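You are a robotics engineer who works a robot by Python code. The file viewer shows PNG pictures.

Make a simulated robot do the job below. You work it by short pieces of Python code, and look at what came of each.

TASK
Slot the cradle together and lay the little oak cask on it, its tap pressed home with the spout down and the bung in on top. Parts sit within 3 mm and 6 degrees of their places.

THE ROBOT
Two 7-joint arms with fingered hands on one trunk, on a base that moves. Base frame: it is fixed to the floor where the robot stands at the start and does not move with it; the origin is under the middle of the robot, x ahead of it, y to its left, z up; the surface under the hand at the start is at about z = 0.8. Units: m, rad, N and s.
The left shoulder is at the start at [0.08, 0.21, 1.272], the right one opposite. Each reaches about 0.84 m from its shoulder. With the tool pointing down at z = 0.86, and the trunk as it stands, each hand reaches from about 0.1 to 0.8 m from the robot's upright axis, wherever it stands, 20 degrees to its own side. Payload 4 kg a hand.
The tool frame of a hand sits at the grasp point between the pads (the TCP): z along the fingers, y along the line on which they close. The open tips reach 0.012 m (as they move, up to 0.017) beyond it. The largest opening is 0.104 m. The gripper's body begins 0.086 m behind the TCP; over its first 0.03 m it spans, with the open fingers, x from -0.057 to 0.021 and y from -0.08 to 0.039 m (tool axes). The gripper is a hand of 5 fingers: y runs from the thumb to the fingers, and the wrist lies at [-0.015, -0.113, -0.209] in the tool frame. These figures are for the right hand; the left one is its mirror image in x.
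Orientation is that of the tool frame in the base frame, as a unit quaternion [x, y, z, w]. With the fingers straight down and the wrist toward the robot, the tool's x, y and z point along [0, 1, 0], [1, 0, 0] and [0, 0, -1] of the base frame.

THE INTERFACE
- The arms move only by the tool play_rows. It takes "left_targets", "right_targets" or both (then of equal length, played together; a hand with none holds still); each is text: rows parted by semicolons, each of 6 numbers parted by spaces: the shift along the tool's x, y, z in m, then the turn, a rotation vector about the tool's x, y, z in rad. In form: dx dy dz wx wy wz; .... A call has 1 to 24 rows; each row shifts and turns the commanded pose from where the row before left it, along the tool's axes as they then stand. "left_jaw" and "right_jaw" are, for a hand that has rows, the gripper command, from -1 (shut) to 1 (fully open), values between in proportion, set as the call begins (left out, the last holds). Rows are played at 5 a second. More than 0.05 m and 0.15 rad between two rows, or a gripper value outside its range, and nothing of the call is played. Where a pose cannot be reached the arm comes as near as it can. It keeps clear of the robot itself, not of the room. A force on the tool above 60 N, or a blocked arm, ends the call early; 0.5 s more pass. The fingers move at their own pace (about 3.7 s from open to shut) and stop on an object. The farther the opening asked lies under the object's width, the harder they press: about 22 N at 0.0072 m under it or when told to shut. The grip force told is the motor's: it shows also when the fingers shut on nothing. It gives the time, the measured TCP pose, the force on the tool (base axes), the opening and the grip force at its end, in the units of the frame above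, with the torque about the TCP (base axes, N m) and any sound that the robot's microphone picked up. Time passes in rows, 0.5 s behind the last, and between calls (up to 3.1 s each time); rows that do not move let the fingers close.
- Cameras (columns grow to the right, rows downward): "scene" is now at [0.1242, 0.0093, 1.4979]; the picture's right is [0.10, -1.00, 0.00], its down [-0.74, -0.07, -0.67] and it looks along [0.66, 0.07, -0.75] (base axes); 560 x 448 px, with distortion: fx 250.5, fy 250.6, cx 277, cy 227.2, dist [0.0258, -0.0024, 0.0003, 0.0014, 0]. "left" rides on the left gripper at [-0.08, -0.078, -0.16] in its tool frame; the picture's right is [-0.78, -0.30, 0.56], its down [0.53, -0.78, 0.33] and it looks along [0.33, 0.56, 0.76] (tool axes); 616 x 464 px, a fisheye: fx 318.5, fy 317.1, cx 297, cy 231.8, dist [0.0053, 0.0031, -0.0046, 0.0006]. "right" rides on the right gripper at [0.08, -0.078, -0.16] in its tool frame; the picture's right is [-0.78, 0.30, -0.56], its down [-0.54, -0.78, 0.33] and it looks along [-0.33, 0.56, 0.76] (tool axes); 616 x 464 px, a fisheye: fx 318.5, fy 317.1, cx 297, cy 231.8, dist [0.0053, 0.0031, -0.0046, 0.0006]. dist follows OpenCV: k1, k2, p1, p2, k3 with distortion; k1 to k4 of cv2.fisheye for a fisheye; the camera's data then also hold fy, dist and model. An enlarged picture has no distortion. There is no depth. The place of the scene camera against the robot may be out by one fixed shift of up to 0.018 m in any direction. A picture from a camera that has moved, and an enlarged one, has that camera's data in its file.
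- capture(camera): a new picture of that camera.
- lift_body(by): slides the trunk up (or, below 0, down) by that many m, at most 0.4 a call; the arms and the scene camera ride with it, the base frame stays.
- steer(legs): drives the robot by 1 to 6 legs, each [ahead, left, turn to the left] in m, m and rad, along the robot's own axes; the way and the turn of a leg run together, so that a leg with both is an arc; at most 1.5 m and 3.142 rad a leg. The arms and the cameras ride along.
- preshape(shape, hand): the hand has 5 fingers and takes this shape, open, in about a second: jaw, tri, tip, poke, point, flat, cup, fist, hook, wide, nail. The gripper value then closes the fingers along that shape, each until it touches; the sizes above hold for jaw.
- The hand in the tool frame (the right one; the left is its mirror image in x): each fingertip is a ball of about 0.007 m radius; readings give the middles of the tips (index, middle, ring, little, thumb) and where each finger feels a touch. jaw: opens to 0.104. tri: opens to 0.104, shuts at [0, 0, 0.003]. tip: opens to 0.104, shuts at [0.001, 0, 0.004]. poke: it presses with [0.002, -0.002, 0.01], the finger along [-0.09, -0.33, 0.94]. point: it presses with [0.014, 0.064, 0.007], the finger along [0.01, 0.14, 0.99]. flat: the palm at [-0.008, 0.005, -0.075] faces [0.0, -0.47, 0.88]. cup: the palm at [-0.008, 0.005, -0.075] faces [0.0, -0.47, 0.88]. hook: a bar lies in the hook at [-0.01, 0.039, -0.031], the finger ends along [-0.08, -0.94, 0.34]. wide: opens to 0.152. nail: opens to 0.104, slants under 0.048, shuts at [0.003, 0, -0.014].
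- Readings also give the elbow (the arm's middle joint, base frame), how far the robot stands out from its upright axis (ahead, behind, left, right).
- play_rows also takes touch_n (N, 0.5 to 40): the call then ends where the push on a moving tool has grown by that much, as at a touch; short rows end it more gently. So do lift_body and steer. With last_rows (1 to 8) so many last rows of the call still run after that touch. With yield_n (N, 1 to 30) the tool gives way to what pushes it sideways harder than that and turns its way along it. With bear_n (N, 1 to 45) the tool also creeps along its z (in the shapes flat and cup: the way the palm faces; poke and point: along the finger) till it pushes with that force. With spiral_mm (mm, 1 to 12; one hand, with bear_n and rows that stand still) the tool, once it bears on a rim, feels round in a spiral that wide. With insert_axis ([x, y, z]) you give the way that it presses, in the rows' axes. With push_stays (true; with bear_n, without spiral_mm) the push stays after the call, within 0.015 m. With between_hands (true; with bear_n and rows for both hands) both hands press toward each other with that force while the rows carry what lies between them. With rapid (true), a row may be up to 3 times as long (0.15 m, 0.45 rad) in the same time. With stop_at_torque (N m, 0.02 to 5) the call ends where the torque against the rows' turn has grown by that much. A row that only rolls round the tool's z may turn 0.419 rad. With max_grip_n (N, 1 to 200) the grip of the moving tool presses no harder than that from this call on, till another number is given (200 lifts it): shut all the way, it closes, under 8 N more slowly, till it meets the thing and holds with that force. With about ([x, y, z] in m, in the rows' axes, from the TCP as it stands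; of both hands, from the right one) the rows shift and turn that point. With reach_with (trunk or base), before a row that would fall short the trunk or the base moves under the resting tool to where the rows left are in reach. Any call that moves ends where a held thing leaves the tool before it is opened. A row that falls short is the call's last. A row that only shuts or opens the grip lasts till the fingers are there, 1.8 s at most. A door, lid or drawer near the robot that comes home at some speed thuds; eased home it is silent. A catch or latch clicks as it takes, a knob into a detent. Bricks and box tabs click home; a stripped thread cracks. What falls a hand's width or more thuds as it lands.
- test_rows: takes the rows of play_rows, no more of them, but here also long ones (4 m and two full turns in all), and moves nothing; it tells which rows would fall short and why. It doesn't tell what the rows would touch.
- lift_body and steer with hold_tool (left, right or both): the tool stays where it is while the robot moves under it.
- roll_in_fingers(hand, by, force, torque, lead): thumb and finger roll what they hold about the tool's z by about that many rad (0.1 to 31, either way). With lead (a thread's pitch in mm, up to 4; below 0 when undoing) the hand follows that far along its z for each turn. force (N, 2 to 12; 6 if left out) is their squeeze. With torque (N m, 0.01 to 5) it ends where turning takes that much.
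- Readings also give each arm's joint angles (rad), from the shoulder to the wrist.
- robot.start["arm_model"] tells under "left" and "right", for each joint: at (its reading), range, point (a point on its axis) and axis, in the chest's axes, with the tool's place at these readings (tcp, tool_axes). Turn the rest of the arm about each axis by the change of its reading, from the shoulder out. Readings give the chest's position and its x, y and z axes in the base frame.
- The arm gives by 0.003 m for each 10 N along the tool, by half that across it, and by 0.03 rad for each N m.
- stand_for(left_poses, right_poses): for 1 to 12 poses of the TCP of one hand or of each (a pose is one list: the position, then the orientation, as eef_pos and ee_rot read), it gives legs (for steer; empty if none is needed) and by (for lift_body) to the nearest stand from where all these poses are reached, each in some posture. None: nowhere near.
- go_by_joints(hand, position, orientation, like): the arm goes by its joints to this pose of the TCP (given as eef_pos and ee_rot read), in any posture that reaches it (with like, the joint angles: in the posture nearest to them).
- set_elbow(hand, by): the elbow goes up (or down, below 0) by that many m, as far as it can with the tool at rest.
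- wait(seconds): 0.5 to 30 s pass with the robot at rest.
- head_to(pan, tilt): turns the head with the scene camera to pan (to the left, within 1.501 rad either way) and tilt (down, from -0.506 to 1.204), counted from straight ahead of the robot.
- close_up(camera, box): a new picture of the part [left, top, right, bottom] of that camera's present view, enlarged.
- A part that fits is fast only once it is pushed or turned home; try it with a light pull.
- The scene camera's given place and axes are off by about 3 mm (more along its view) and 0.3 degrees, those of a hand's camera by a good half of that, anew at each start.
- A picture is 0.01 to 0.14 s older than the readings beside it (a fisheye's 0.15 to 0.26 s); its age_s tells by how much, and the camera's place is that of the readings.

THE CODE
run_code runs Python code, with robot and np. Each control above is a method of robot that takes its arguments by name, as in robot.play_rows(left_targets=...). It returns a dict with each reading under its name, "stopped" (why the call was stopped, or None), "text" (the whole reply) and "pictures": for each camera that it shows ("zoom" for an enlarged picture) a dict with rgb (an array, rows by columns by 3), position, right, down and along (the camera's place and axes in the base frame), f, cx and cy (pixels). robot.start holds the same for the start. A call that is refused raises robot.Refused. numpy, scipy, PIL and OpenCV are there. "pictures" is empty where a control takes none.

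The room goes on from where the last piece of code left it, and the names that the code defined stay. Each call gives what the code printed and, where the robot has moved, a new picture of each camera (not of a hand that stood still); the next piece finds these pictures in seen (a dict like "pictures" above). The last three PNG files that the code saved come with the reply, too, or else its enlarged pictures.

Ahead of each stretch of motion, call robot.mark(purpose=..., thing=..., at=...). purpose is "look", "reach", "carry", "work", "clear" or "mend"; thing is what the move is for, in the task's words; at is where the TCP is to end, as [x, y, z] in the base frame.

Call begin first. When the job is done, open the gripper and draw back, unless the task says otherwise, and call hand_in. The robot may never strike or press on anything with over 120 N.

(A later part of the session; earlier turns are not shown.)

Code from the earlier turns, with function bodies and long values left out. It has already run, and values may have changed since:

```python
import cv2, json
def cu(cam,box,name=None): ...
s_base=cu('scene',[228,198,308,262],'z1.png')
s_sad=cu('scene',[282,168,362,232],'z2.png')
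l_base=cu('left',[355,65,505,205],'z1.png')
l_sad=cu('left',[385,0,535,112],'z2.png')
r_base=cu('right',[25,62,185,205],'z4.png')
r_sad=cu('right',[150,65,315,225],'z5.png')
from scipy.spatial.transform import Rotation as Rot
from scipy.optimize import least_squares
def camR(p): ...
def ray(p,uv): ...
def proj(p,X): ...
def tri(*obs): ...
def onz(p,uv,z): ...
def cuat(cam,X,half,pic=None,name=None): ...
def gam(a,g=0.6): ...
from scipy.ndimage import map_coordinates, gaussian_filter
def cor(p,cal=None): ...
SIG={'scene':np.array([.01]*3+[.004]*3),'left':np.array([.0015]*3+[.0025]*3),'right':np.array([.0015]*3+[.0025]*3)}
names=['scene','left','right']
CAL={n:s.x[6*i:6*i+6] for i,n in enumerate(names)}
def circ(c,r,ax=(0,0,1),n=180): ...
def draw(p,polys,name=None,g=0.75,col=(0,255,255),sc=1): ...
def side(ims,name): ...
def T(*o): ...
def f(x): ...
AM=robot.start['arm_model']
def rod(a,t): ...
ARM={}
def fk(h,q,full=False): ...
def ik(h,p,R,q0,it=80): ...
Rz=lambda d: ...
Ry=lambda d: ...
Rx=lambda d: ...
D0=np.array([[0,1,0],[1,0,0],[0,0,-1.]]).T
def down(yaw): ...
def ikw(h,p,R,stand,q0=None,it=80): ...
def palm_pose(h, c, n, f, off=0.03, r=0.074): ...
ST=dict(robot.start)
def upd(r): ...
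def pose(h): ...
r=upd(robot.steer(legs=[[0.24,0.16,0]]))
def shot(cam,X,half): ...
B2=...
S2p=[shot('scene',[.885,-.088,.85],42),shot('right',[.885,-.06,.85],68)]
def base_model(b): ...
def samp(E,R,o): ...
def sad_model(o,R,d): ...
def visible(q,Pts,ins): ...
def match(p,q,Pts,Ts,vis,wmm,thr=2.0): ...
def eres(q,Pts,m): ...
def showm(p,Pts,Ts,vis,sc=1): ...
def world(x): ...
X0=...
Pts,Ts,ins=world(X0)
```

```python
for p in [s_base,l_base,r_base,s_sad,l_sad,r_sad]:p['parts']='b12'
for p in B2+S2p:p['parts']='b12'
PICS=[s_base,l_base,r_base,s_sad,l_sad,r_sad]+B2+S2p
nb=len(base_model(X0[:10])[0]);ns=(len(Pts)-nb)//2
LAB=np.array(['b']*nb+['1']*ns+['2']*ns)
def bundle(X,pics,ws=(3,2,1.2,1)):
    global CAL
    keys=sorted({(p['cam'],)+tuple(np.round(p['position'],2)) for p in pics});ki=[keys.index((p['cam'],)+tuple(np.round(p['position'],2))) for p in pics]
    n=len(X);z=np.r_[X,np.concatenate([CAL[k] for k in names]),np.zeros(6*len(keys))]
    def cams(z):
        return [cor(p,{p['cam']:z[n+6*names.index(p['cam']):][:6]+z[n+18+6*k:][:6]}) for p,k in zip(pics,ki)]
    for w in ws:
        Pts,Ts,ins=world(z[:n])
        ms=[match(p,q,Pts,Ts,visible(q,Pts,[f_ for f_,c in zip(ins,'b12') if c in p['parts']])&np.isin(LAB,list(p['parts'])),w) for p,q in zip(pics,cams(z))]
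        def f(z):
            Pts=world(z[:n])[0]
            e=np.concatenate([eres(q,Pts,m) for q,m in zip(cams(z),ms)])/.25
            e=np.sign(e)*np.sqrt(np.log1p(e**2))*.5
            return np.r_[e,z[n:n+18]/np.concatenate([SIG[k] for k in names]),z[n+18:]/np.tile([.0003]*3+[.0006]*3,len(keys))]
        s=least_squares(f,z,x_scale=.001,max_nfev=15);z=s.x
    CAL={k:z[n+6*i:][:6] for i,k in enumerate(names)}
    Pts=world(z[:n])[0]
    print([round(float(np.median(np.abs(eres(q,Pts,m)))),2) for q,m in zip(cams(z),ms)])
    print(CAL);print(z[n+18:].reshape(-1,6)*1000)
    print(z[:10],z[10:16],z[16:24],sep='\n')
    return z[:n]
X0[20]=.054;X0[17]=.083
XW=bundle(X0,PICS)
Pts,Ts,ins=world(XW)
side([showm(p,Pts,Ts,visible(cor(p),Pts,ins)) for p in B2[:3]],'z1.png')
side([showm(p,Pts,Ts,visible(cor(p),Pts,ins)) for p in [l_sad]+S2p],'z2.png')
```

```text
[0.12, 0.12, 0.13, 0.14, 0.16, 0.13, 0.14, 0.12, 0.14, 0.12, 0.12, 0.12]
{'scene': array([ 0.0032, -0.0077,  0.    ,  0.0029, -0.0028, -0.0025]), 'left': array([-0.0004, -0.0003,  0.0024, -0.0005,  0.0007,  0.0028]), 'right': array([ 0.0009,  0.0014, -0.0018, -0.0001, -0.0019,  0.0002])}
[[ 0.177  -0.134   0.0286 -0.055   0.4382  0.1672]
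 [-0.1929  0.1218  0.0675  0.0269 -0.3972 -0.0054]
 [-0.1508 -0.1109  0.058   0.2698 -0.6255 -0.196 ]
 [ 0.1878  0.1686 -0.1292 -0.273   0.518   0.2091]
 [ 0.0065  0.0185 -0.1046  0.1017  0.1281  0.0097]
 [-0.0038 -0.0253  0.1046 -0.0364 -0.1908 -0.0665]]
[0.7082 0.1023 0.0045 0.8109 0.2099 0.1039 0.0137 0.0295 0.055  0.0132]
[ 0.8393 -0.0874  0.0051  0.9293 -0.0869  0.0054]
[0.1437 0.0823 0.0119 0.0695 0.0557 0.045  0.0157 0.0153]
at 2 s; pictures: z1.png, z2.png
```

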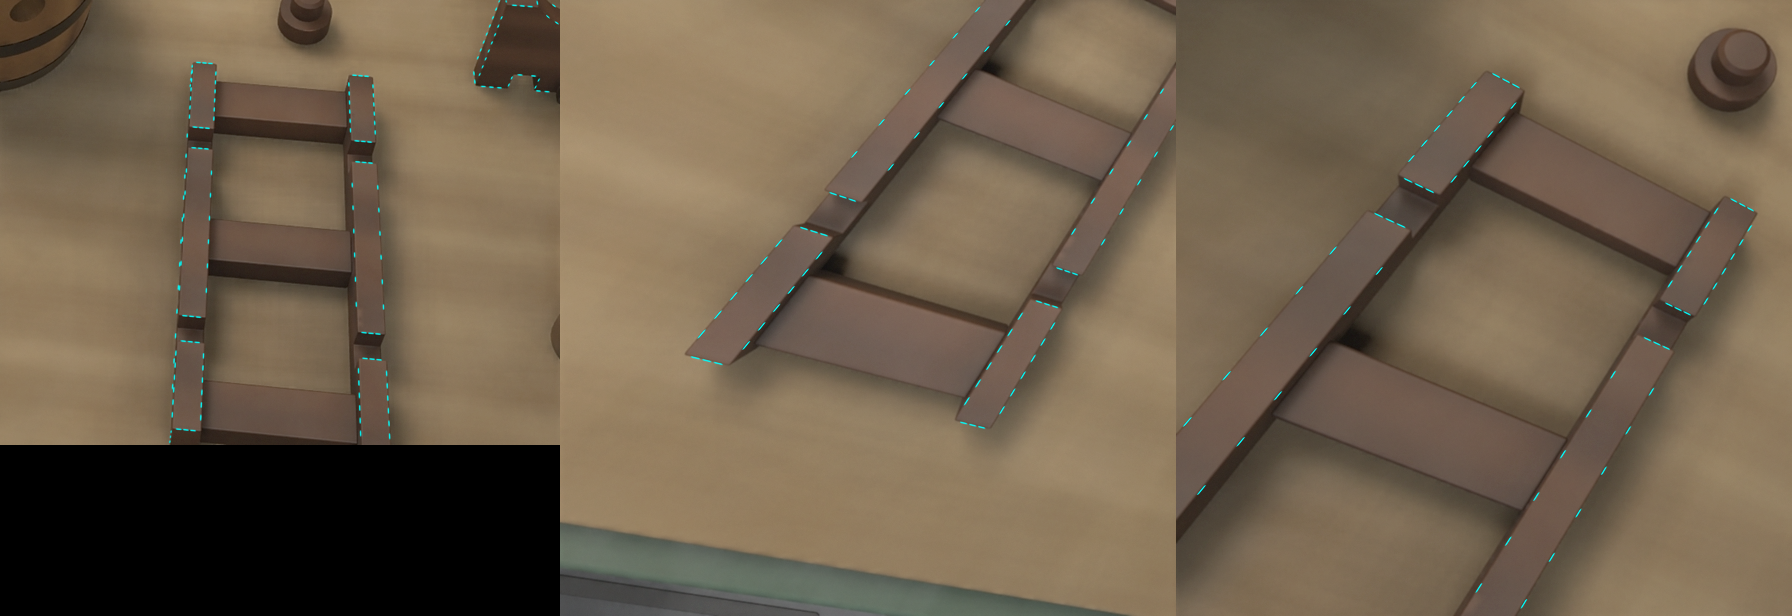

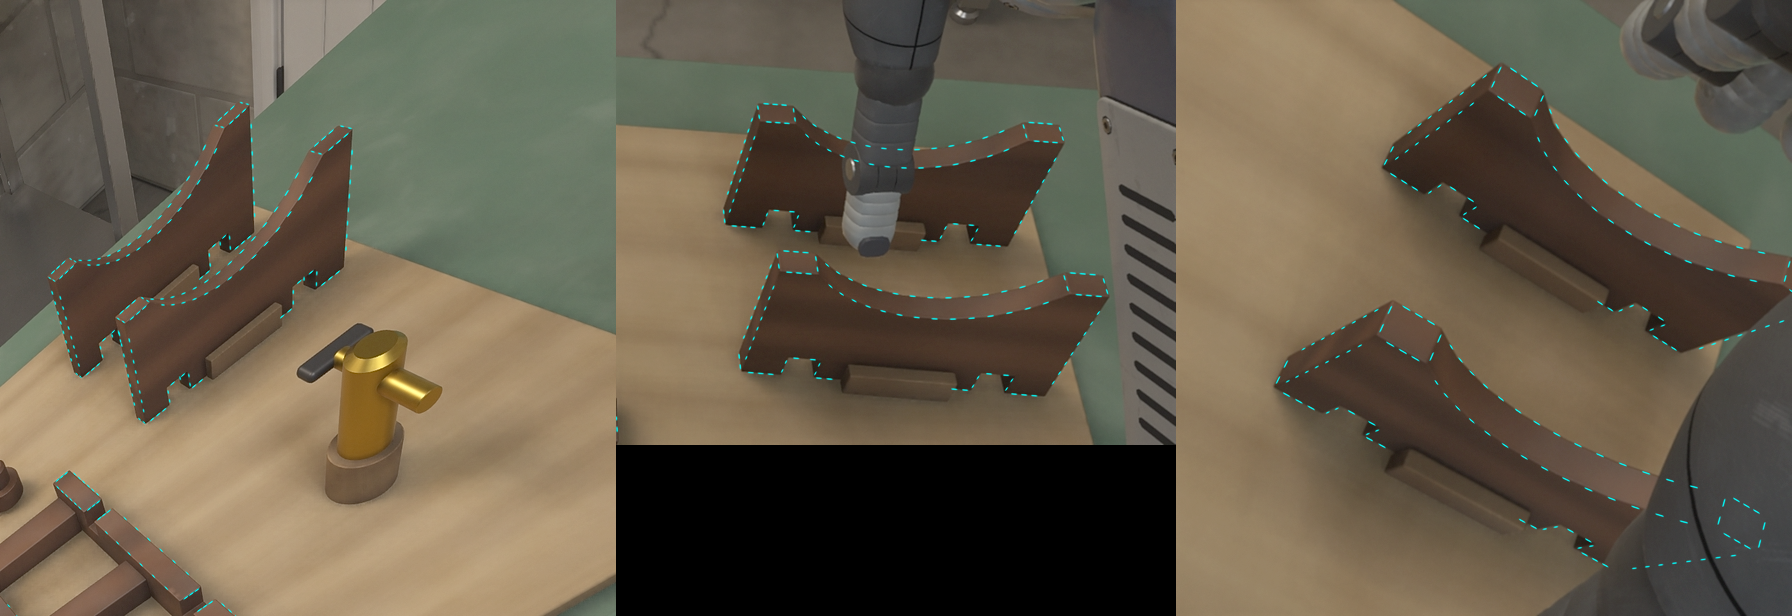

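```python
from scipy.spatial.transform import Slerp
from scipy.ndimage import gaussian_filter1d
def path(p0,R0,wps,n=None,step=0.03,astep=0.11,smooth=0.05,ease=0.6):
    ps=np.array([p0]+[w[0] for w in wps],float);Rs=[R0]
    for w in wps:Rs.append(Rs[-1] if w[1] is None else w[1])
    Rs=Rot.from_matrix(np.array(Rs))
    c=np.maximum(np.linalg.norm(np.diff(ps,axis=0),axis=1)/step,(Rs[:-1].inv()*Rs[1:]).magnitude()/astep)*np.array([w[2] if len(w)>2 else 1 for w in wps])+1e-6
    s=np.r_[0,np.cumsum(c)];n=n or int(np.clip(np.ceil(s[-1])+1,2,24));s/=s[-1]
    u=np.linspace(0,1,401);Pd=np.stack([np.interp(u,s,ps[:,i]) for i in range(3)],1);Qd=Slerp(s,Rs)(u).as_quat()
    for i in range(1,401):
        if Qd[i]@Qd[i-1]<0:Qd[i]*=-1
    A=np.hstack([Pd,Qd])
    if len(wps)>1 and smooth:
        A=gaussian_filter1d(np.vstack([2*A[0]-A[:0:-1],A,2*A[-1]-A[-2::-1]]),smooth*400,axis=0)[400:801]
    tt=np.linspace(0,1,401);v=np.minimum(1,(1-ease)+ease*np.minimum(tt,1-tt)/.2);S=np.r_[0,np.cumsum((v[1:]+v[:-1])/2)];S/=S[-1]
    uu=np.interp(np.arange(1,n+1)/n,tt,S);B=np.stack([np.interp(uu,u,A[:,i]) for i in range(7)],1)
    return [(b[:3],Rot.from_quat(b[3:]).as_matrix()) for b in B]
def torows(p,R,seq):
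    rows=[]
    for p2,R2 in seq:
        rows.append(np.r_[R.T@(p2-p),Rot.from_matrix(R.T@R2).as_rotvec()]);p,R=p2,R2
    return '; '.join(' '.join(f'{v:.5f}' for v in r) for r in rows)
def rows_for(h,wps,**k):
    p,R=pose(h);return torows(p,R,path(p,R,wps,**k))
def jaw(w,mx=0.104):return float(np.clip(-1+2*w/mx,-1,1))
def rep(r,hs):
    print('t',r['clock'],'stopped:',r['stopped'])
    for h in hs:
        p,R=pose(h)
        print(h,p,'ypr',Rot.from_matrix(R@D0.T).as_euler('ZYX',degrees=True).round(2),'F',r.get(h+'_contact_force'),'T',r.get(h+'_torque'),'w',r.get(h+'_gripper_width'),'grip',r.get(h+'_finger_force'))
        print('   tips',r.get(h+'_fingertips'),'q',r.get(h+'_joint angles'),'elbow',r.get(h+'_elbow'))
    for k in r:
        if k not in robot.start:print('  ',k,':',r[k])
def mv(h,wps,j=None,pk={},**kw):
    a={h+'_targets':rows_for(h,wps,**pk)}
    if j is not None:a[h+'_jaw']=j
    r=upd(robot.play_rows(**a,**kw));rep(r,[h]);return r
Z=lambda n:'; '.join(['0 0 0 0 0 0']*n)
def still(h,n,j=None,**kw):
    a={h+'_targets':Z(n)}
    if j is not None:a[h+'_jaw']=j
    r=upd(robot.play_rows(**a,**kw));rep(r,[h]);return r
# still pictures of cask, tap and bung from this stand, for later
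CKP=[shot('scene',[.86,.285,.915],48),shot('left',[.86,.285,.925],88),shot('right',[.86,.285,.935],88)]
TP2=[shot('right',[.68,-.058,.88],38),shot('scene',[.68,-.058,.86],28)];BP2=[shot('right',[.867,.087,.83],25),shot('left',[.867,.087,.83],25)]
g1=np.array([XW[10],XW[11]+0.002,0.853])
robot.mark(purpose='reach',thing='near cradle saddle',at=g1.tolist())
r=upd(robot.preshape(shape='tri',hand='right'));rep(r,['right'])
r=mv('right',[(g1+[0,0,.11],down(.3)),(g1+[0,0,.05],None)],j=jaw(.046))
```

```text
t 3.4 stopped: None
right [0.7705 0.0107 1.0816] ypr [0.   0.08 0.08] F [-0.2, 0.0, 0.1] T [0.02, -0.01, -0.01] w 0.102 grip 0.1
   tips [[0.0089, 0.0581, 0.0031], [-0.0089, 0.0589, 0.0047], [-0.0248, -0.0066, -0.0529], [-0.0363, -0.0092, -0.0561], [-0.0001, -0.0591, 0.002]] q [0.119, 0.756, -0.323, 1.805, 0.108, -1.887, 0.262] elbow [0.5065, -0.0789, 1.0406]
t 5.7 stopped: None
right [ 0.8392 -0.0853  0.9033] ypr [0.   0.08 0.08] F [0.2, 0.0, 0.6] T [-0.01, -0.03, -0.05] w 0.0457 grip 0.0
   tips [[0.0086, 0.0301, 0.0033], [-0.0092, 0.03, 0.0042], [-0.0249, -0.0068, -0.0546], [-0.0361, -0.0081, -0.0624], [0.0002, -0.031, 0.003]] q [0.302, 0.527, -0.264, 1.372, 0.157, -1.236, -0.031] elbow [0.4451, -0.0955, 1.0048]
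   right joints allow a turn about the tool's z of : [2.094, -1.745]
at 6 s; pictures: scene, right, 053_zoom.png, 055_zoom.png, 057_zoom.png
```

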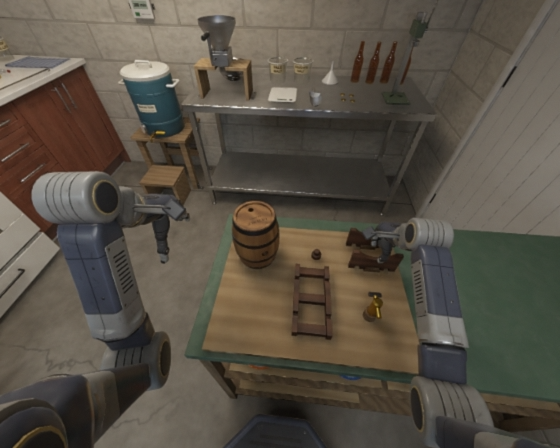

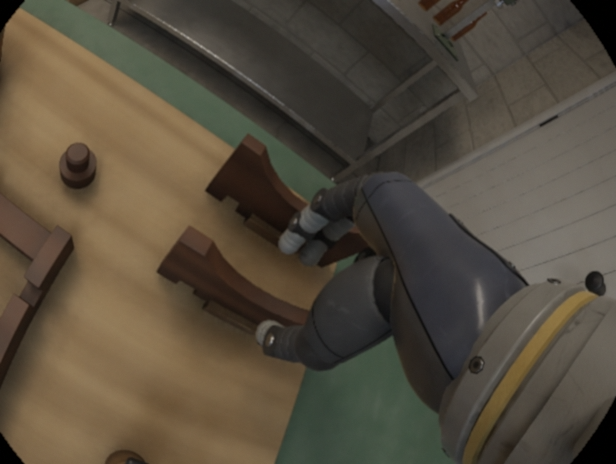

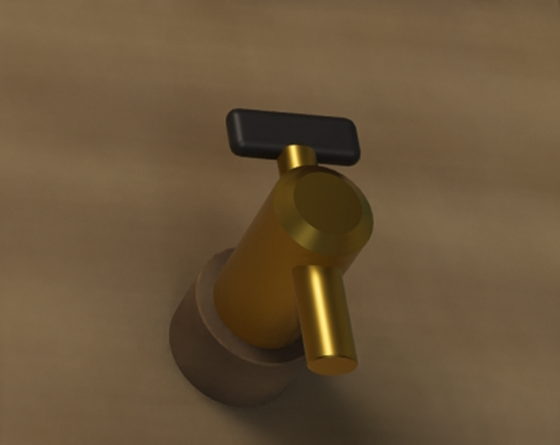

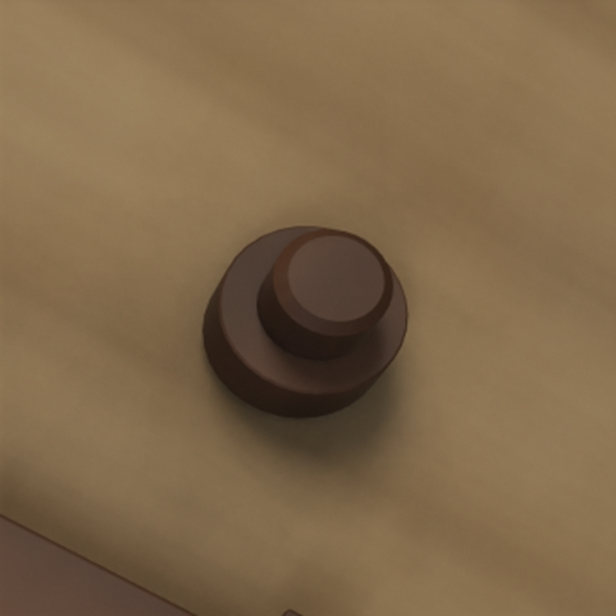

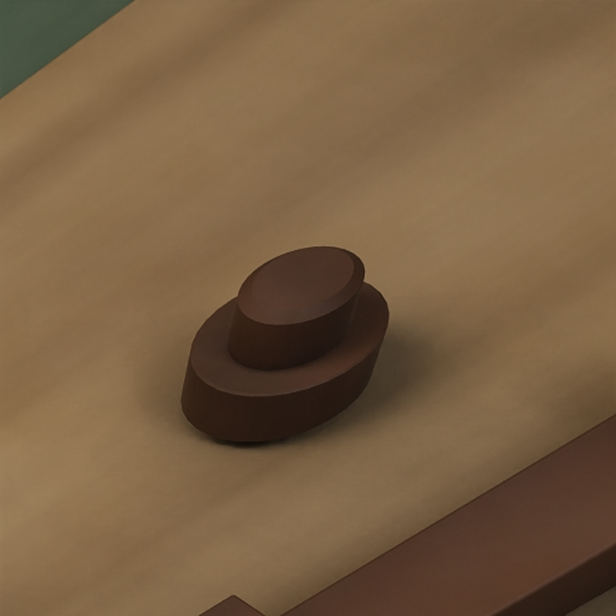

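```python
a=shot('right',[.84,-.045,.85],62);a['parts']='1'
b=shot('right',[.93,-.035,.85],45);b['parts']='2'
c=shot('right',[.785,.06,.83],48);c['parts']='b'
side([showm(p,Pts,Ts,visible(cor(p),Pts,ins)) for p in (a,b,c)],'z1.png')
PICS+=[a,b,c]
XW=bundle(XW,PICS,ws=(2,1))
Pts,Ts,ins=world(XW)
```

```text
[0.12, 0.13, 0.14, 0.14, 0.16, 0.13, 0.13, 0.13, 0.16, 0.12, 0.12, 0.12, 0.09, 0.18, 0.22]
{'scene': array([ 0.0031, -0.0078,  0.0004,  0.0024, -0.003 , -0.0025]), 'left': array([-0.0004, -0.0002,  0.0023, -0.0009,  0.0009,  0.0031]), 'right': array([ 0.001 ,  0.0014, -0.0016, -0.0001, -0.0026,  0.    ])}
[[ 0.1206 -0.1597  0.0486 -0.059   0.3382  0.0863]
 [-0.1376  0.1523  0.0435  0.0099 -0.2864  0.091 ]
 [-0.237  -0.1084 -0.013   0.2899 -0.7395 -0.2401]
 [ 0.0689  0.3554 -0.2493 -0.6904  0.3291  0.3353]
 [ 0.2069 -0.1921  0.1964  0.3925  0.2586 -0.0942]
 [-0.0023 -0.0222 -0.0763  0.2101  0.0615 -0.0527]
 [ 0.0049  0.0152  0.0766 -0.1573 -0.129  -0.0039]]
[0.7077 0.1025 0.0047 0.8111 0.2096 0.1038 0.0137 0.0295 0.055  0.0132]
[ 0.8386 -0.0869  0.005   0.9284 -0.0864  0.005 ]
[0.1435 0.0823 0.0119 0.0692 0.0557 0.045  0.0157 0.0153]
at 6 s; pictures: z1.png
```

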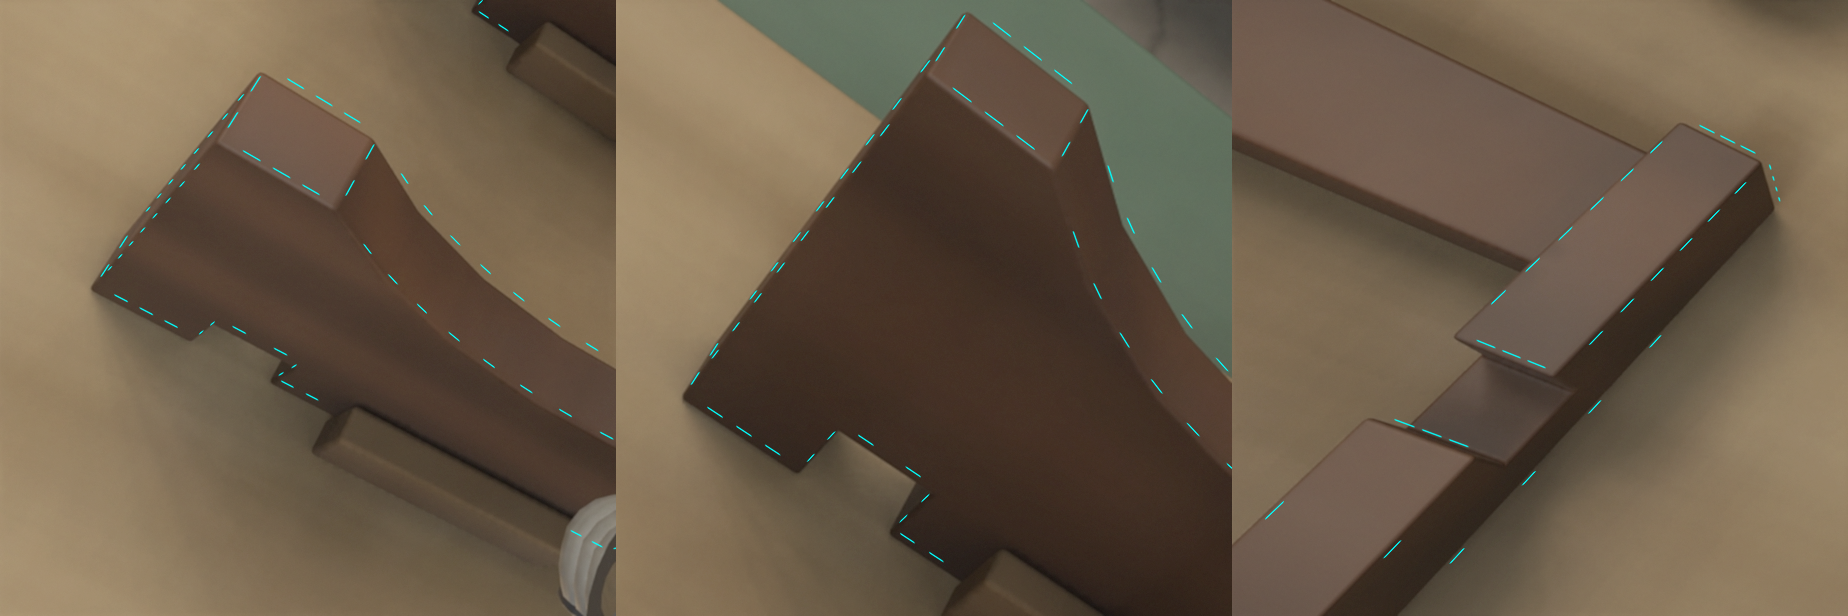

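```python
g1=np.array([XW[10]+.0003,XW[11],0.853])
robot.mark(purpose='reach',thing='near cradle saddle',at=g1.tolist())
r=mv('right',[(g1,down(.28))],j=jaw(.026),pk=dict(n=4))
r=still('right',4,j=-1)
print(r['text'])
```

```text
t 7.3 stopped: None
right [ 0.8386 -0.0879  0.8515] ypr [0.49 0.16 0.  ] F [1.0, 0.0, 0.4] T [-0.02, 0.0, 0.0] w 0.025 grip 0.0
   tips [[0.0096, 0.0194, 0.0043], [-0.0083, 0.0199, 0.0044], [-0.0251, -0.0068, -0.0557], [-0.0373, -0.0084, -0.062], [0.0004, -0.0205, 0.0036]] q [0.305, 0.478, -0.262, 1.267, 0.162, -1.086, -0.068] elbow [0.4288, -0.0895, 0.9959]
   right joints allow a turn about the tool's z of : [1.92, -1.571]
t 9.4 stopped: None
right [ 0.8377 -0.0875  0.8527] ypr [ 0.49  0.16 -0.16] F [-0.1, -1.1, -0.1] T [-0.04, 0.0, 0.01] w 0.0051 grip 21.6
   tips [[0.009, 0.0089, 0.004], [-0.0064, 0.0106, 0.0041], [-0.0253, -0.0067, -0.0632], [-0.0368, -0.0078, -0.0684], [0.0009, -0.0114, 0.0027]] q [0.305, 0.476, -0.262, 1.271, 0.161, -1.087, -0.068] elbow [0.4281, -0.0926, 0.9938]
   left_mean force : [-0.02, 0.01, -0.03]
   right_mean force : [0.25, -0.1, 0.12]
   right_touch : [[0.0091, 0.0057, 0.0039], [-0.0059, 0.0045, 0.0036], None, None, [0.001, -0.006, 0.0023]]
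   right joints allow a turn about the tool's z of : [1.92, -1.571]
clock: 9.4
left_eef_pos: [0.6989, 0.4272, 1.0762]
left_ee_rot: [0.707, 0.707, 0.0, -0.001]
left_contact_force: [0.4, 0.0, -0.3]
left_mean force: [-0.02, 0.01, -0.03]
left_torque: [0.02, 0.0, 0.02]
left_gripper_width: 0.1036
left_finger_force: 0.1
left_shape: jaw
left_fingertips: [[-0.0057, 0.0583, 0.003], [0.0118, 0.0586, 0.0041], [0.0276, 0.0601, -0.0005], [0.0433, 0.0567, -0.0184], [0.0, -0.059, 0.0018]]
left_joint angles: [0.335, 0.6, -0.08, 2.059, 0.22, -2.016, -0.094]
left_elbow: [0.465, 0.4195, 1.0137]
right_eef_pos: [0.8377, -0.0875, 0.8527]
right_ee_rot: [0.704, 0.71, -0.002, 0.0]
right_contact_force: [-0.1, -1.1, -0.1]
right_mean force: [0.25, -0.1, 0.12]
right_torque: [-0.04, 0.0, 0.01]
right_gripper_width: 0.0051
right_finger_force: 21.6
right_shape: tri
right_fingertips: [[0.009, 0.0089, 0.004], [-0.0064, 0.0106, 0.0041], [-0.0253, -0.0067, -0.0632], [-0.0368, -0.0078, -0.0684], [0.0009, -0.0114, 0.0027]]
right_touch: [[0.0091, 0.0057, 0.0039], [-0.0059, 0.0045, 0.0036], -, -, [0.001, -0.006, 0.0023]]
right_joint angles: [0.305, 0.476, -0.262, 1.271, 0.161, -1.087, -0.068]
right_elbow: [0.4281, -0.0926, 0.9938]
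right joints allow a turn about the tool's z of: [1.92, -1.571]
trunk travel left (down, up): [-0.647, 0.193]
robot x, y, heading: [0.2349, 0.1613, -0.001]
stands out: [0.652, 0.27, 0.33, 0.31]
chest position: [0.2419, 0.1595, 1.271]
chest axes: [[1.0, -0.0001, -0.0027], [0.0001, 1.0, -0.0001], [0.0027, 0.0001, 1.0]]
head pan, tilt: [0.098, 0.84]
at 9 s; pictures: scene, right
```

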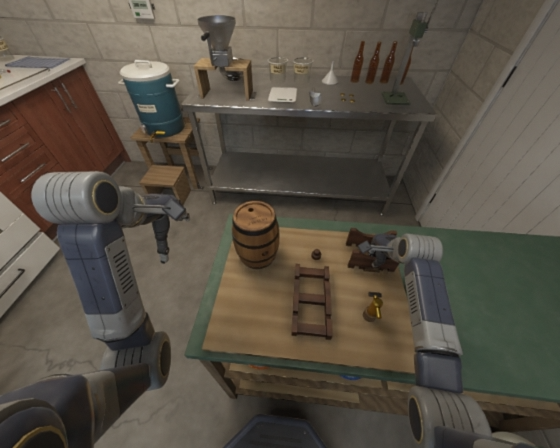

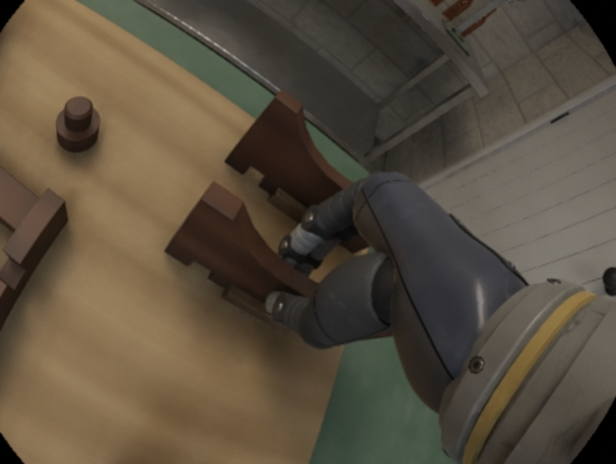

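```python
p,R=pose('right')
n1=np.array([XW[0]-.055,XW[1]-.055*XW[2],.853])
robot.mark(purpose='carry',thing='near cradle saddle',at=n1.tolist())
r=mv('right',[(p+[0,0,.03],None,2.5),(p+[0,0,.068],None,1.2),([.785,.09,.925],down(.28)),(n1+[.01,0,.062],None),(n1+[0,0,.038],None,2)],pk=dict(smooth=.04,step=.028))
def fit_objs(pics,models,x0,ws=(3,1.5,.8),sig=None,mask=None,show='z1.png',pcam=(.0007,.0015)):
    # models(x)->(Pts,Ts,ins); each camera gets a small pose error of its own
    cs=sorted({p['cam'] for p in pics});n=len(x0);z=np.r_[x0,np.zeros(6*len(cs))]
    cams=lambda z:[cor(p,{p['cam']:CAL[p['cam']]+z[n+6*cs.index(p['cam']):][:6]}) for p in pics]
    for w in ws:
        Pts,Ts,ins=models(z[:n]);vs=[]
        for p,q in zip(pics,cams(z)):
            v=visible(q,Pts,ins)
            if mask:v&=mask(p,q,Pts)
            vs.append(v)
        ms=[match(p,q,Pts,Ts,v,w) for p,q,v in zip(pics,cams(z),vs)]
        def f(z):
            Pts=models(z[:n])[0]
            e=np.concatenate([eres(q,Pts,m) for q,m in zip(cams(z),ms)])/(.2 if w<2 else .6)
            e=np.sign(e)*np.sqrt(np.log1p(e**2))*.7
            return np.r_[e,z[n:]/np.tile([pcam[0]]*3+[pcam[1]]*3,len(cs)),(z[:n]-x0)/(sig if sig is not None else 1)]
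        z=least_squares(f,z,x_scale=.001,max_nfev=25).x
    Pts,Ts,ins=models(z[:n])
    print('fit',[(len(m),round(float(np.median(np.abs(eres(q,Pts,m)))),2)) for q,m in zip(cams(z),ms)],dict(zip(cs,(z[n:].reshape(-1,6)*1000).round(1))))
    if show:
        ims=[]
        for p,q,v in zip(pics,cams(z),vs):
            im=gam(p['rgb'],.7).copy()
            for a,b in zip(proj(q,Pts[v]-Ts[v]*.001),proj(q,Pts[v]+Ts[v]*.001)):
                if np.abs(a).max()<3000:cv2.line(im,tuple(np.round(a*16).astype(int)),tuple(np.round(b*16).astype(int)),(0,255,255),1,cv2.LINE_AA,4)
            ims.append(im)
        side(ims[:3],show)
        if len(ims)>3:side(ims[3:6],show.replace('.png','b.png'))
    return z[:n]
def nothand(p,q,Pts):
    # leave out edge points that fall on the grey hand
    if 'hm' not in p:
        a=gaussian_filter(p['rgb'].astype(float),(2,2,0));g=((a[...,0]-a[...,2])/(a[...,0]+10)<.13)&(a[...,1]-a[...,0]<8)
        p['hm']=cv2.dilate(g.astype(np.uint8),np.ones((13,13)))>0
    uv=np.round(proj(q,Pts)).astype(int);H,W=p['hm'].shape
    return ~p['hm'][np.clip(uv[:,1],0,H-1),np.clip(uv[:,0],0,W-1)]
def sb_model(x):
    b=base_model(np.r_[x[6:9],XW[3:10]]);s=sad_model(x[:3],Rot.from_rotvec(x[3:6]).as_matrix(),XW[16:24])
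    return np.vstack([b[0],s[0]]),np.vstack([b[1],s[1]]),[b[2],s[2]]
BASE=XW[:3].copy()
def meas_saddle(o,sg):
    global BASE
    o=np.array(o)
    pics=[shot('right',o+[0,.04,.02],75),shot('scene',o+[0,0,.02],45),shot('right',o+[.0,-.03,.0],65)]
    if sg>0:pics.append(shot('left',o+[0,0,.03],60))
    else:pics.append(shot('right',[.76,.13,.83],60))
    x=fit_objs(pics,sb_model,np.r_[o,0,0,.005,BASE],mask=nothand)
    BASE=x[6:9]
    tgt=np.array([x[6]+sg*.055*np.cos(x[8]),x[7]+sg*.055*np.sin(x[8]),XW[3]])
    print('saddle',x[:3],'rot deg',np.degrees(x[3:6]),'base',x[6:8],np.degrees(x[8]),'off mm',(x[:3]-tgt)*1000)
    return x,tgt
p,R=pose('right')
xs,tgt=meas_saddle(p-[0,0,.0416],-1)
```

```text
t 13.5 stopped: None
right [0.6532 0.1007 0.8919] ypr [0.49 0.   0.  ] F [0.0, -0.9, -0.5] T [0.0, 0.01, 0.02] w 0.0054 grip 22.1
   tips [[0.0096, 0.0101, 0.0031], [-0.0067, 0.0092, 0.0043], [-0.0245, -0.0041, -0.0649], [-0.0365, -0.0054, -0.0696], [0.0009, -0.0114, 0.0027]] q [-0.093, 0.026, -0.466, 1.927, -0.318, -1.389, 0.52] elbow [0.3078, -0.0611, 0.9733]
   right_touch : [[0.0097, 0.0048, 0.003], [-0.0075, 0.0052, 0.0052], None, None, [0.0013, -0.0075, 0.0031]]
   right joints allow a turn about the tool's z of : [1.047, -4.189]
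fit [(71, 0.08), (83, 0.11), (24, 0.1), (38, 0.14)] {'right': array([ 1.2, -0.6, -1.7,  0.6,  1.5, -0.4]), 'scene': array([-0.1, -0.2, -0. ,  0.4,  0.2, -0.1])}
saddle [0.6517 0.1026 0.8512] rot deg [-0.0976  0.0838 -0.3652] base [0.7082 0.102 ] 0.21886807632235541 off mm [-1.4386  0.8056 40.0902]
at 14 s; pictures: scene, right, z1.png, z1b.png
```

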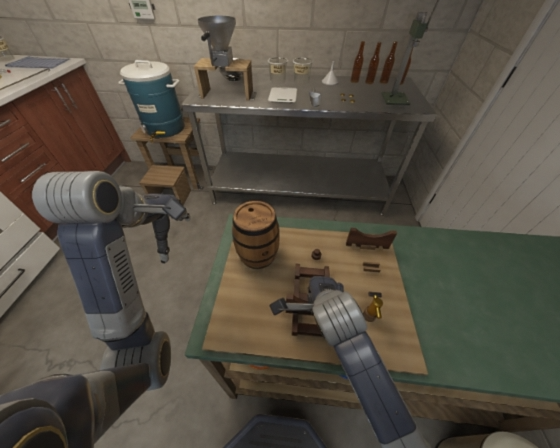

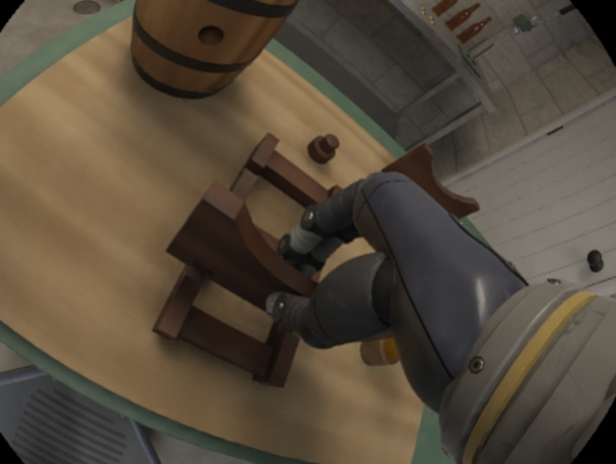

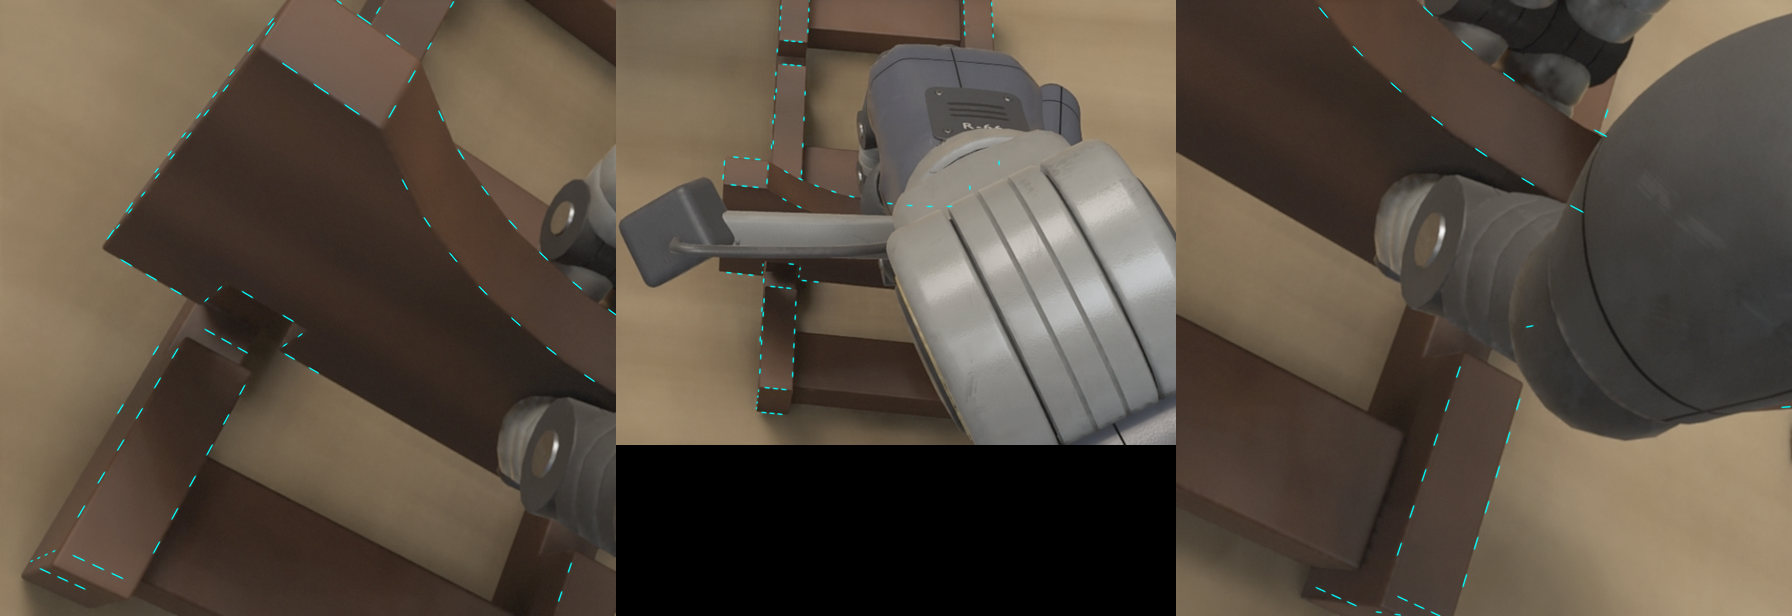

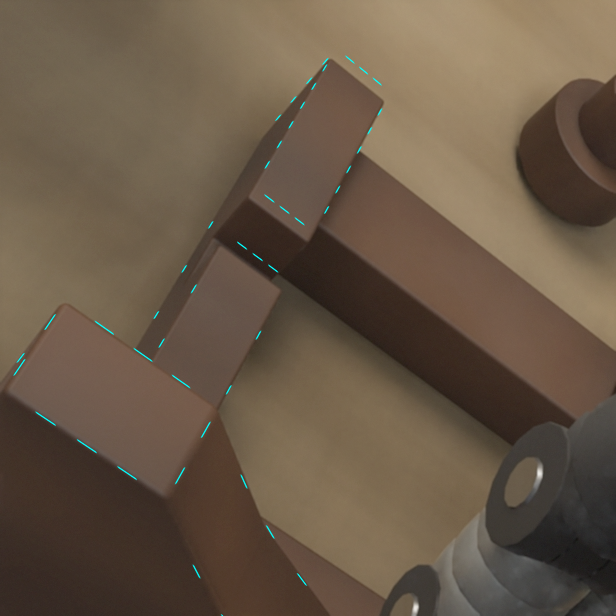

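```python
def match(p,q,Pts,Ts,vis,wmm,thr=0.7):
    if 'sm' not in p:p['sm']=[gaussian_filter(255*(p['rgb'][...,c]/255.)**.5,1.2) for c in range(3)]
    uv=proj(q,Pts);tv=proj(q,Pts+Ts*1e-4)-uv;tv/=np.linalg.norm(tv,axis=1)[:,None]+1e-12;nv=tv[:,::-1]*[1,-1]
    H,W=p['rgb'].shape[:2];out=[]
    dep=(Pts-q['position'])@camR(q)[:,2]
    for i in np.where(vis)[0]:
        if dep[i]<.01:continue
        ppm=q['f']/dep[i]/1000;w=max(2.5,wmm*ppm)
        if not(6<uv[i,0]<W-6 and 6<uv[i,1]<H-6):continue
        s=np.arange(-w,w+.01,.25);pts=uv[i]+s[:,None,None]*nv[i]+np.array([-3,-1.5,0,1.5,3])[None,:,None]*tv[i]
        pr=np.stack([map_coordinates(c,[pts[...,1],pts[...,0]],order=1,mode='nearest').mean(1) for c in p['sm']],1)
        g=gaussian_filter(np.linalg.norm(np.gradient(pr,.25,axis=0),axis=1),2)
        pk=np.where((g[1:-1]>g[:-2])&(g[1:-1]>=g[2:])&(g[1:-1]>thr))[0]+1
        if len(pk)==0:continue
        k=pk[np.argmax(np.sqrt(g[pk])*np.exp(-.7*(s[pk]/w)**2))]
        out.append((i,*(uv[i]+s[k]*nv[i]),*nv[i],ppm))
    return np.array(out).reshape(-1,6)
p,R=pose('right');o=p+[0,.0006,-.0416]
pics=[shot('right',o+[0,.04,.02],80),shot('right',o+[-.01,-.01,-.01],75),shot('right',[.76,.11,.83],60),shot('scene',o+[0.04,0,0],55),shot('left',[.765,.102,.83],55)]
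BASE=XW[:3].copy()
x0=np.r_[o,0,0,.005,BASE]
Pq,Tq,iq=sb_model(x0)
side([showm(p_,Pq,Tq,visible(cor(p_),Pq,iq)) for p_ in pics[:3]],'z0.png')
SS=np.array([.0007,.0007,.0007,.01,.02,.02,.002,.002,.01])
x=fit_objs(pics,sb_model,x0,ws=(2,1.5,1,.7),mask=nothand,sig=SS)
sg=-1;tgt=np.array([x[6]+sg*.055*np.cos(x[8]),x[7]+sg*.055*np.sin(x[8]),XW[3]])
print('saddle',x[:3],'rot deg',np.degrees(x[3:6]),'base',x[6:8],np.degrees(x[8]),'off mm',(x[:3]-tgt)*1000)
```

```text
fit [(77, 0.12), (53, 0.07), (39, 0.12), (107, 0.16), (102, 0.11)] {'left': array([ 0.3, -0.7, -0.3,  1.5, -1.6, -1.3]), 'right': array([ 1. , -0.7, -1.9,  0.2,  2.5, -0.5]), 'scene': array([ 0.3, -0.7,  0.2, -0.5,  0. ,  0.1])}
saddle [0.6524 0.1021 0.8492] rot deg [-0.2525  0.4913 -0.4967] base [0.708 0.102] 0.23760050888013107 off mm [-0.5812  0.3184 38.1152]
at 14 s; pictures: z0.png, z1.png, z1b.png
```

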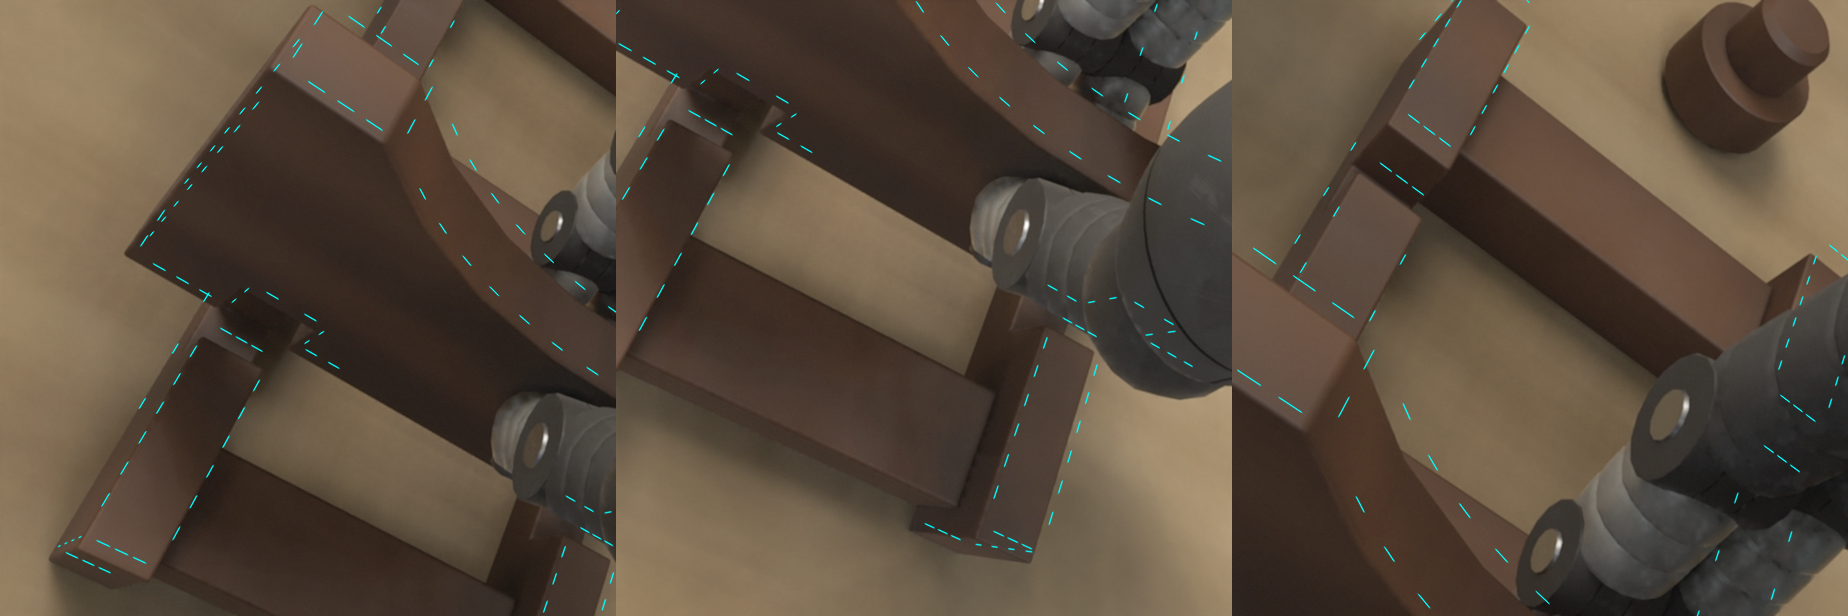

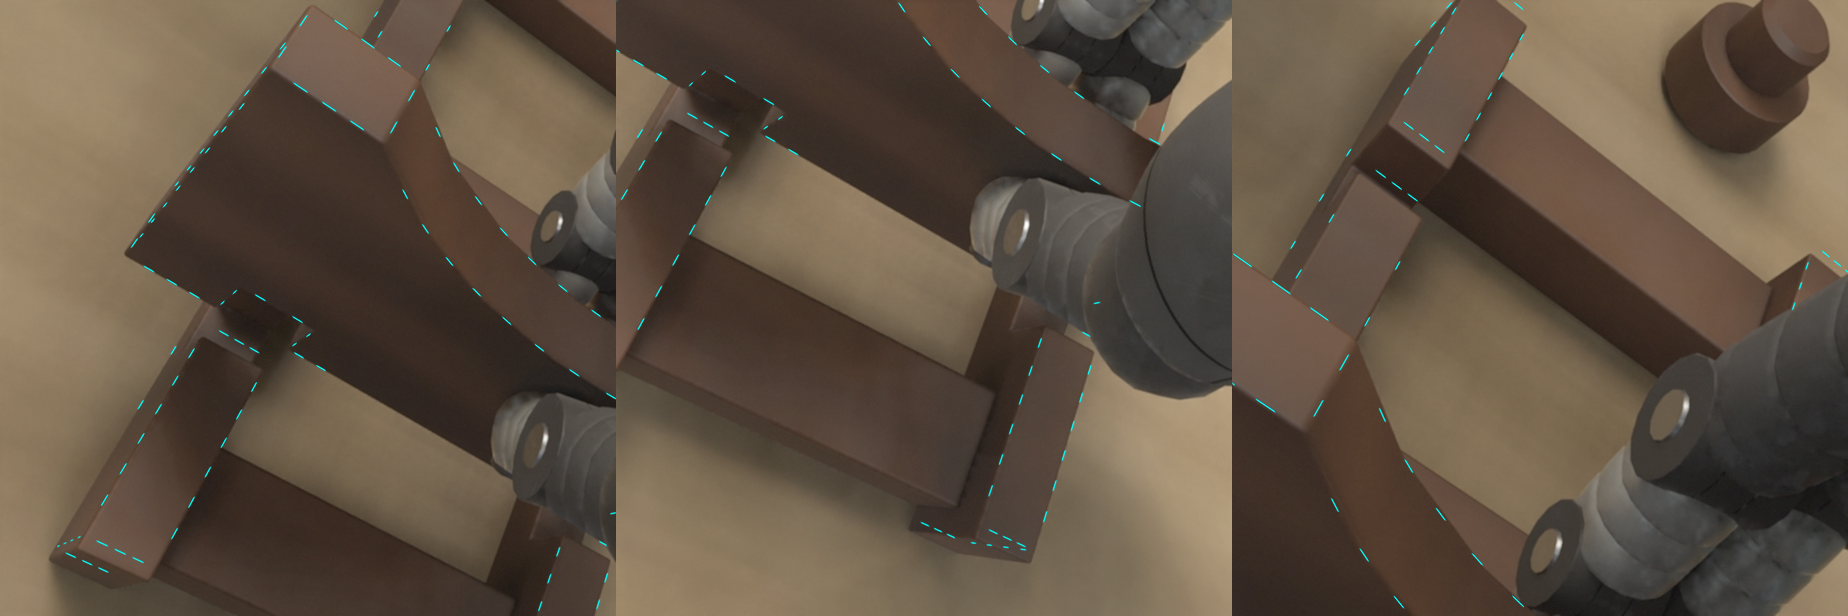

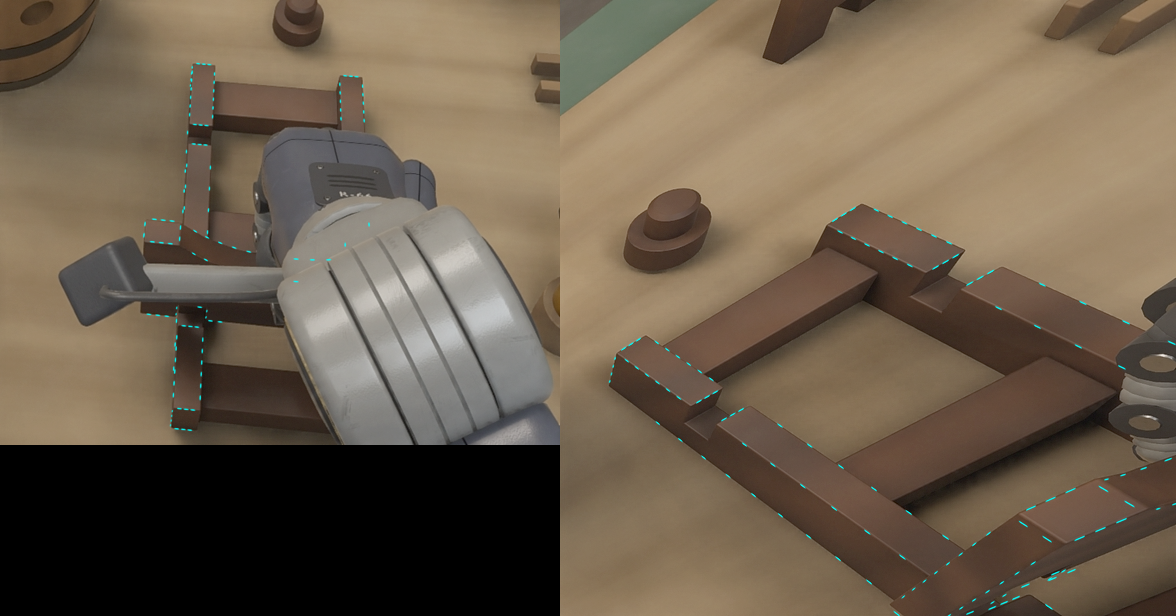

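```python
def fit_objs(pics,models,x0,ws=(3,1.5,.8),sig=None,mask=None,show='z1.png',pcam=(.002,.004),init={},extra=None,quiet=False):
    global LASTC
    kk=lambda p:p.get('key',p['cam'])
    cs=sorted({kk(p) for p in pics});n=len(x0);z=np.r_[x0,np.zeros(6*len(cs))]
    for c,d in init.items():
        if c in cs:
            if len(d)==3:z[n+6*cs.index(c):][:3]=camR([p for p in pics if kk(p)==c][0]).T@np.array(d)
            else:z[n+6*cs.index(c):][:6]=d
    cams=lambda z:[cor(p,{p['cam']:CAL[p['cam']]+z[n+6*cs.index(kk(p)):][:6]}) for p in pics]
    for w in ws:
        Pts,Ts,ins=models(z[:n]);vs=[]
        for p,q in zip(pics,cams(z)):
            v=visible(q,Pts,ins)
            if mask:v&=mask(p,q,Pts)
            vs.append(v)
        ms=[match(p,q,Pts,Ts,v,w) for p,q,v in zip(pics,cams(z),vs)]
        def f(z):
            Pts=models(z[:n])[0]
            e=np.concatenate([eres(q,Pts,m) for q,m in zip(cams(z),ms)])/(.2 if w<1.3 else w/2)
            e=np.sign(e)*np.sqrt(np.log1p(e**2))*(.7 if w<1.3 else 1.5)
            return np.r_[e,z[n:]/np.tile([pcam[0]]*3+[pcam[1]]*3,len(cs)),(z[:n]-x0)/(sig if sig is not None else 1)]
        z=least_squares(f,z,x_scale=.001,max_nfev=25).x
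    Pts,Ts,ins=models(z[:n]);LASTC=dict(zip(cs,z[n:].reshape(-1,6)))
    if not quiet:
        print('fit',[(len(m),round(float(np.percentile(np.abs(eres(q,Pts,m)),75)),2) if len(m) else 0) for q,m in zip(cams(z),ms)])
        for c in cs:
            Rc=camR([p for p in pics if kk(p)==c][0]);print('  ',c,'shift(world)',(Rc@LASTC[c][:3]*1000).round(1),(Rc@LASTC[c][3:]*1000).round(1))
    if show:
        ims=[]
        for p,q,v in zip(pics,cams(z),vs):
            im=gam(p['rgb'],.7).copy()
            for a,b in zip(proj(q,Pts[v]-Ts[v]*.0007),proj(q,Pts[v]+Ts[v]*.0007)):
                if np.abs(a).max()<3000:cv2.line(im,tuple(np.round(a*16).astype(int)),tuple(np.round(b*16).astype(int)),(0,255,255),1,cv2.LINE_AA,4)
            ims.append(im)
        side(ims[:3],show)
        if len(ims)>3:side(ims[3:6],show.replace('.png','b.png'))
    return z[:n]
pics.append(shot('left',[.66,.15,.86],55))
SS=np.array([.005,.005,.005,.02,.02,.02,.0001,.0001,.0005])
x=fit_objs(pics,sb_model,np.r_[x[:6]+[.001,0,0,0,0,0],BASE],ws=(2.5,2,1.5,1,.7),mask=nothand,sig=SS,init={'right':[.003,0,0]})
tgt=np.array([x[6]+sg*.055*np.cos(x[8]),x[7]+sg*.055*np.sin(x[8]),XW[3]])
print('saddle',x[:3],'rot deg',np.degrees(x[3:6]),'base',x[6:8],np.degrees(x[8]),'off mm',(x[:3]-tgt)*1000)
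```

```text
fit [(90, 0.16), (63, 0.13), (47, 0.17), (88, 0.43), (113, 0.15), (69, 0.16)]
   left shift(world) [ 1.5 -0.7  0. ] [ 0.6 -0.5 -0.5]
   right shift(world) [1.5 0.4 2.5] [-0.9 -2.6  0.1]
   scene shift(world) [-0.   1.4 -0.2] [-1.7 -0.2 -0.2]
saddle [0.6533 0.1032 0.8522] rot deg [-0.0899 -0.0119 -0.3784] base [0.7077 0.1025] 0.271107698046807 off mm [ 0.6611  0.9305 41.0749]
at 14 s; pictures: z1.png, z1b.png
```

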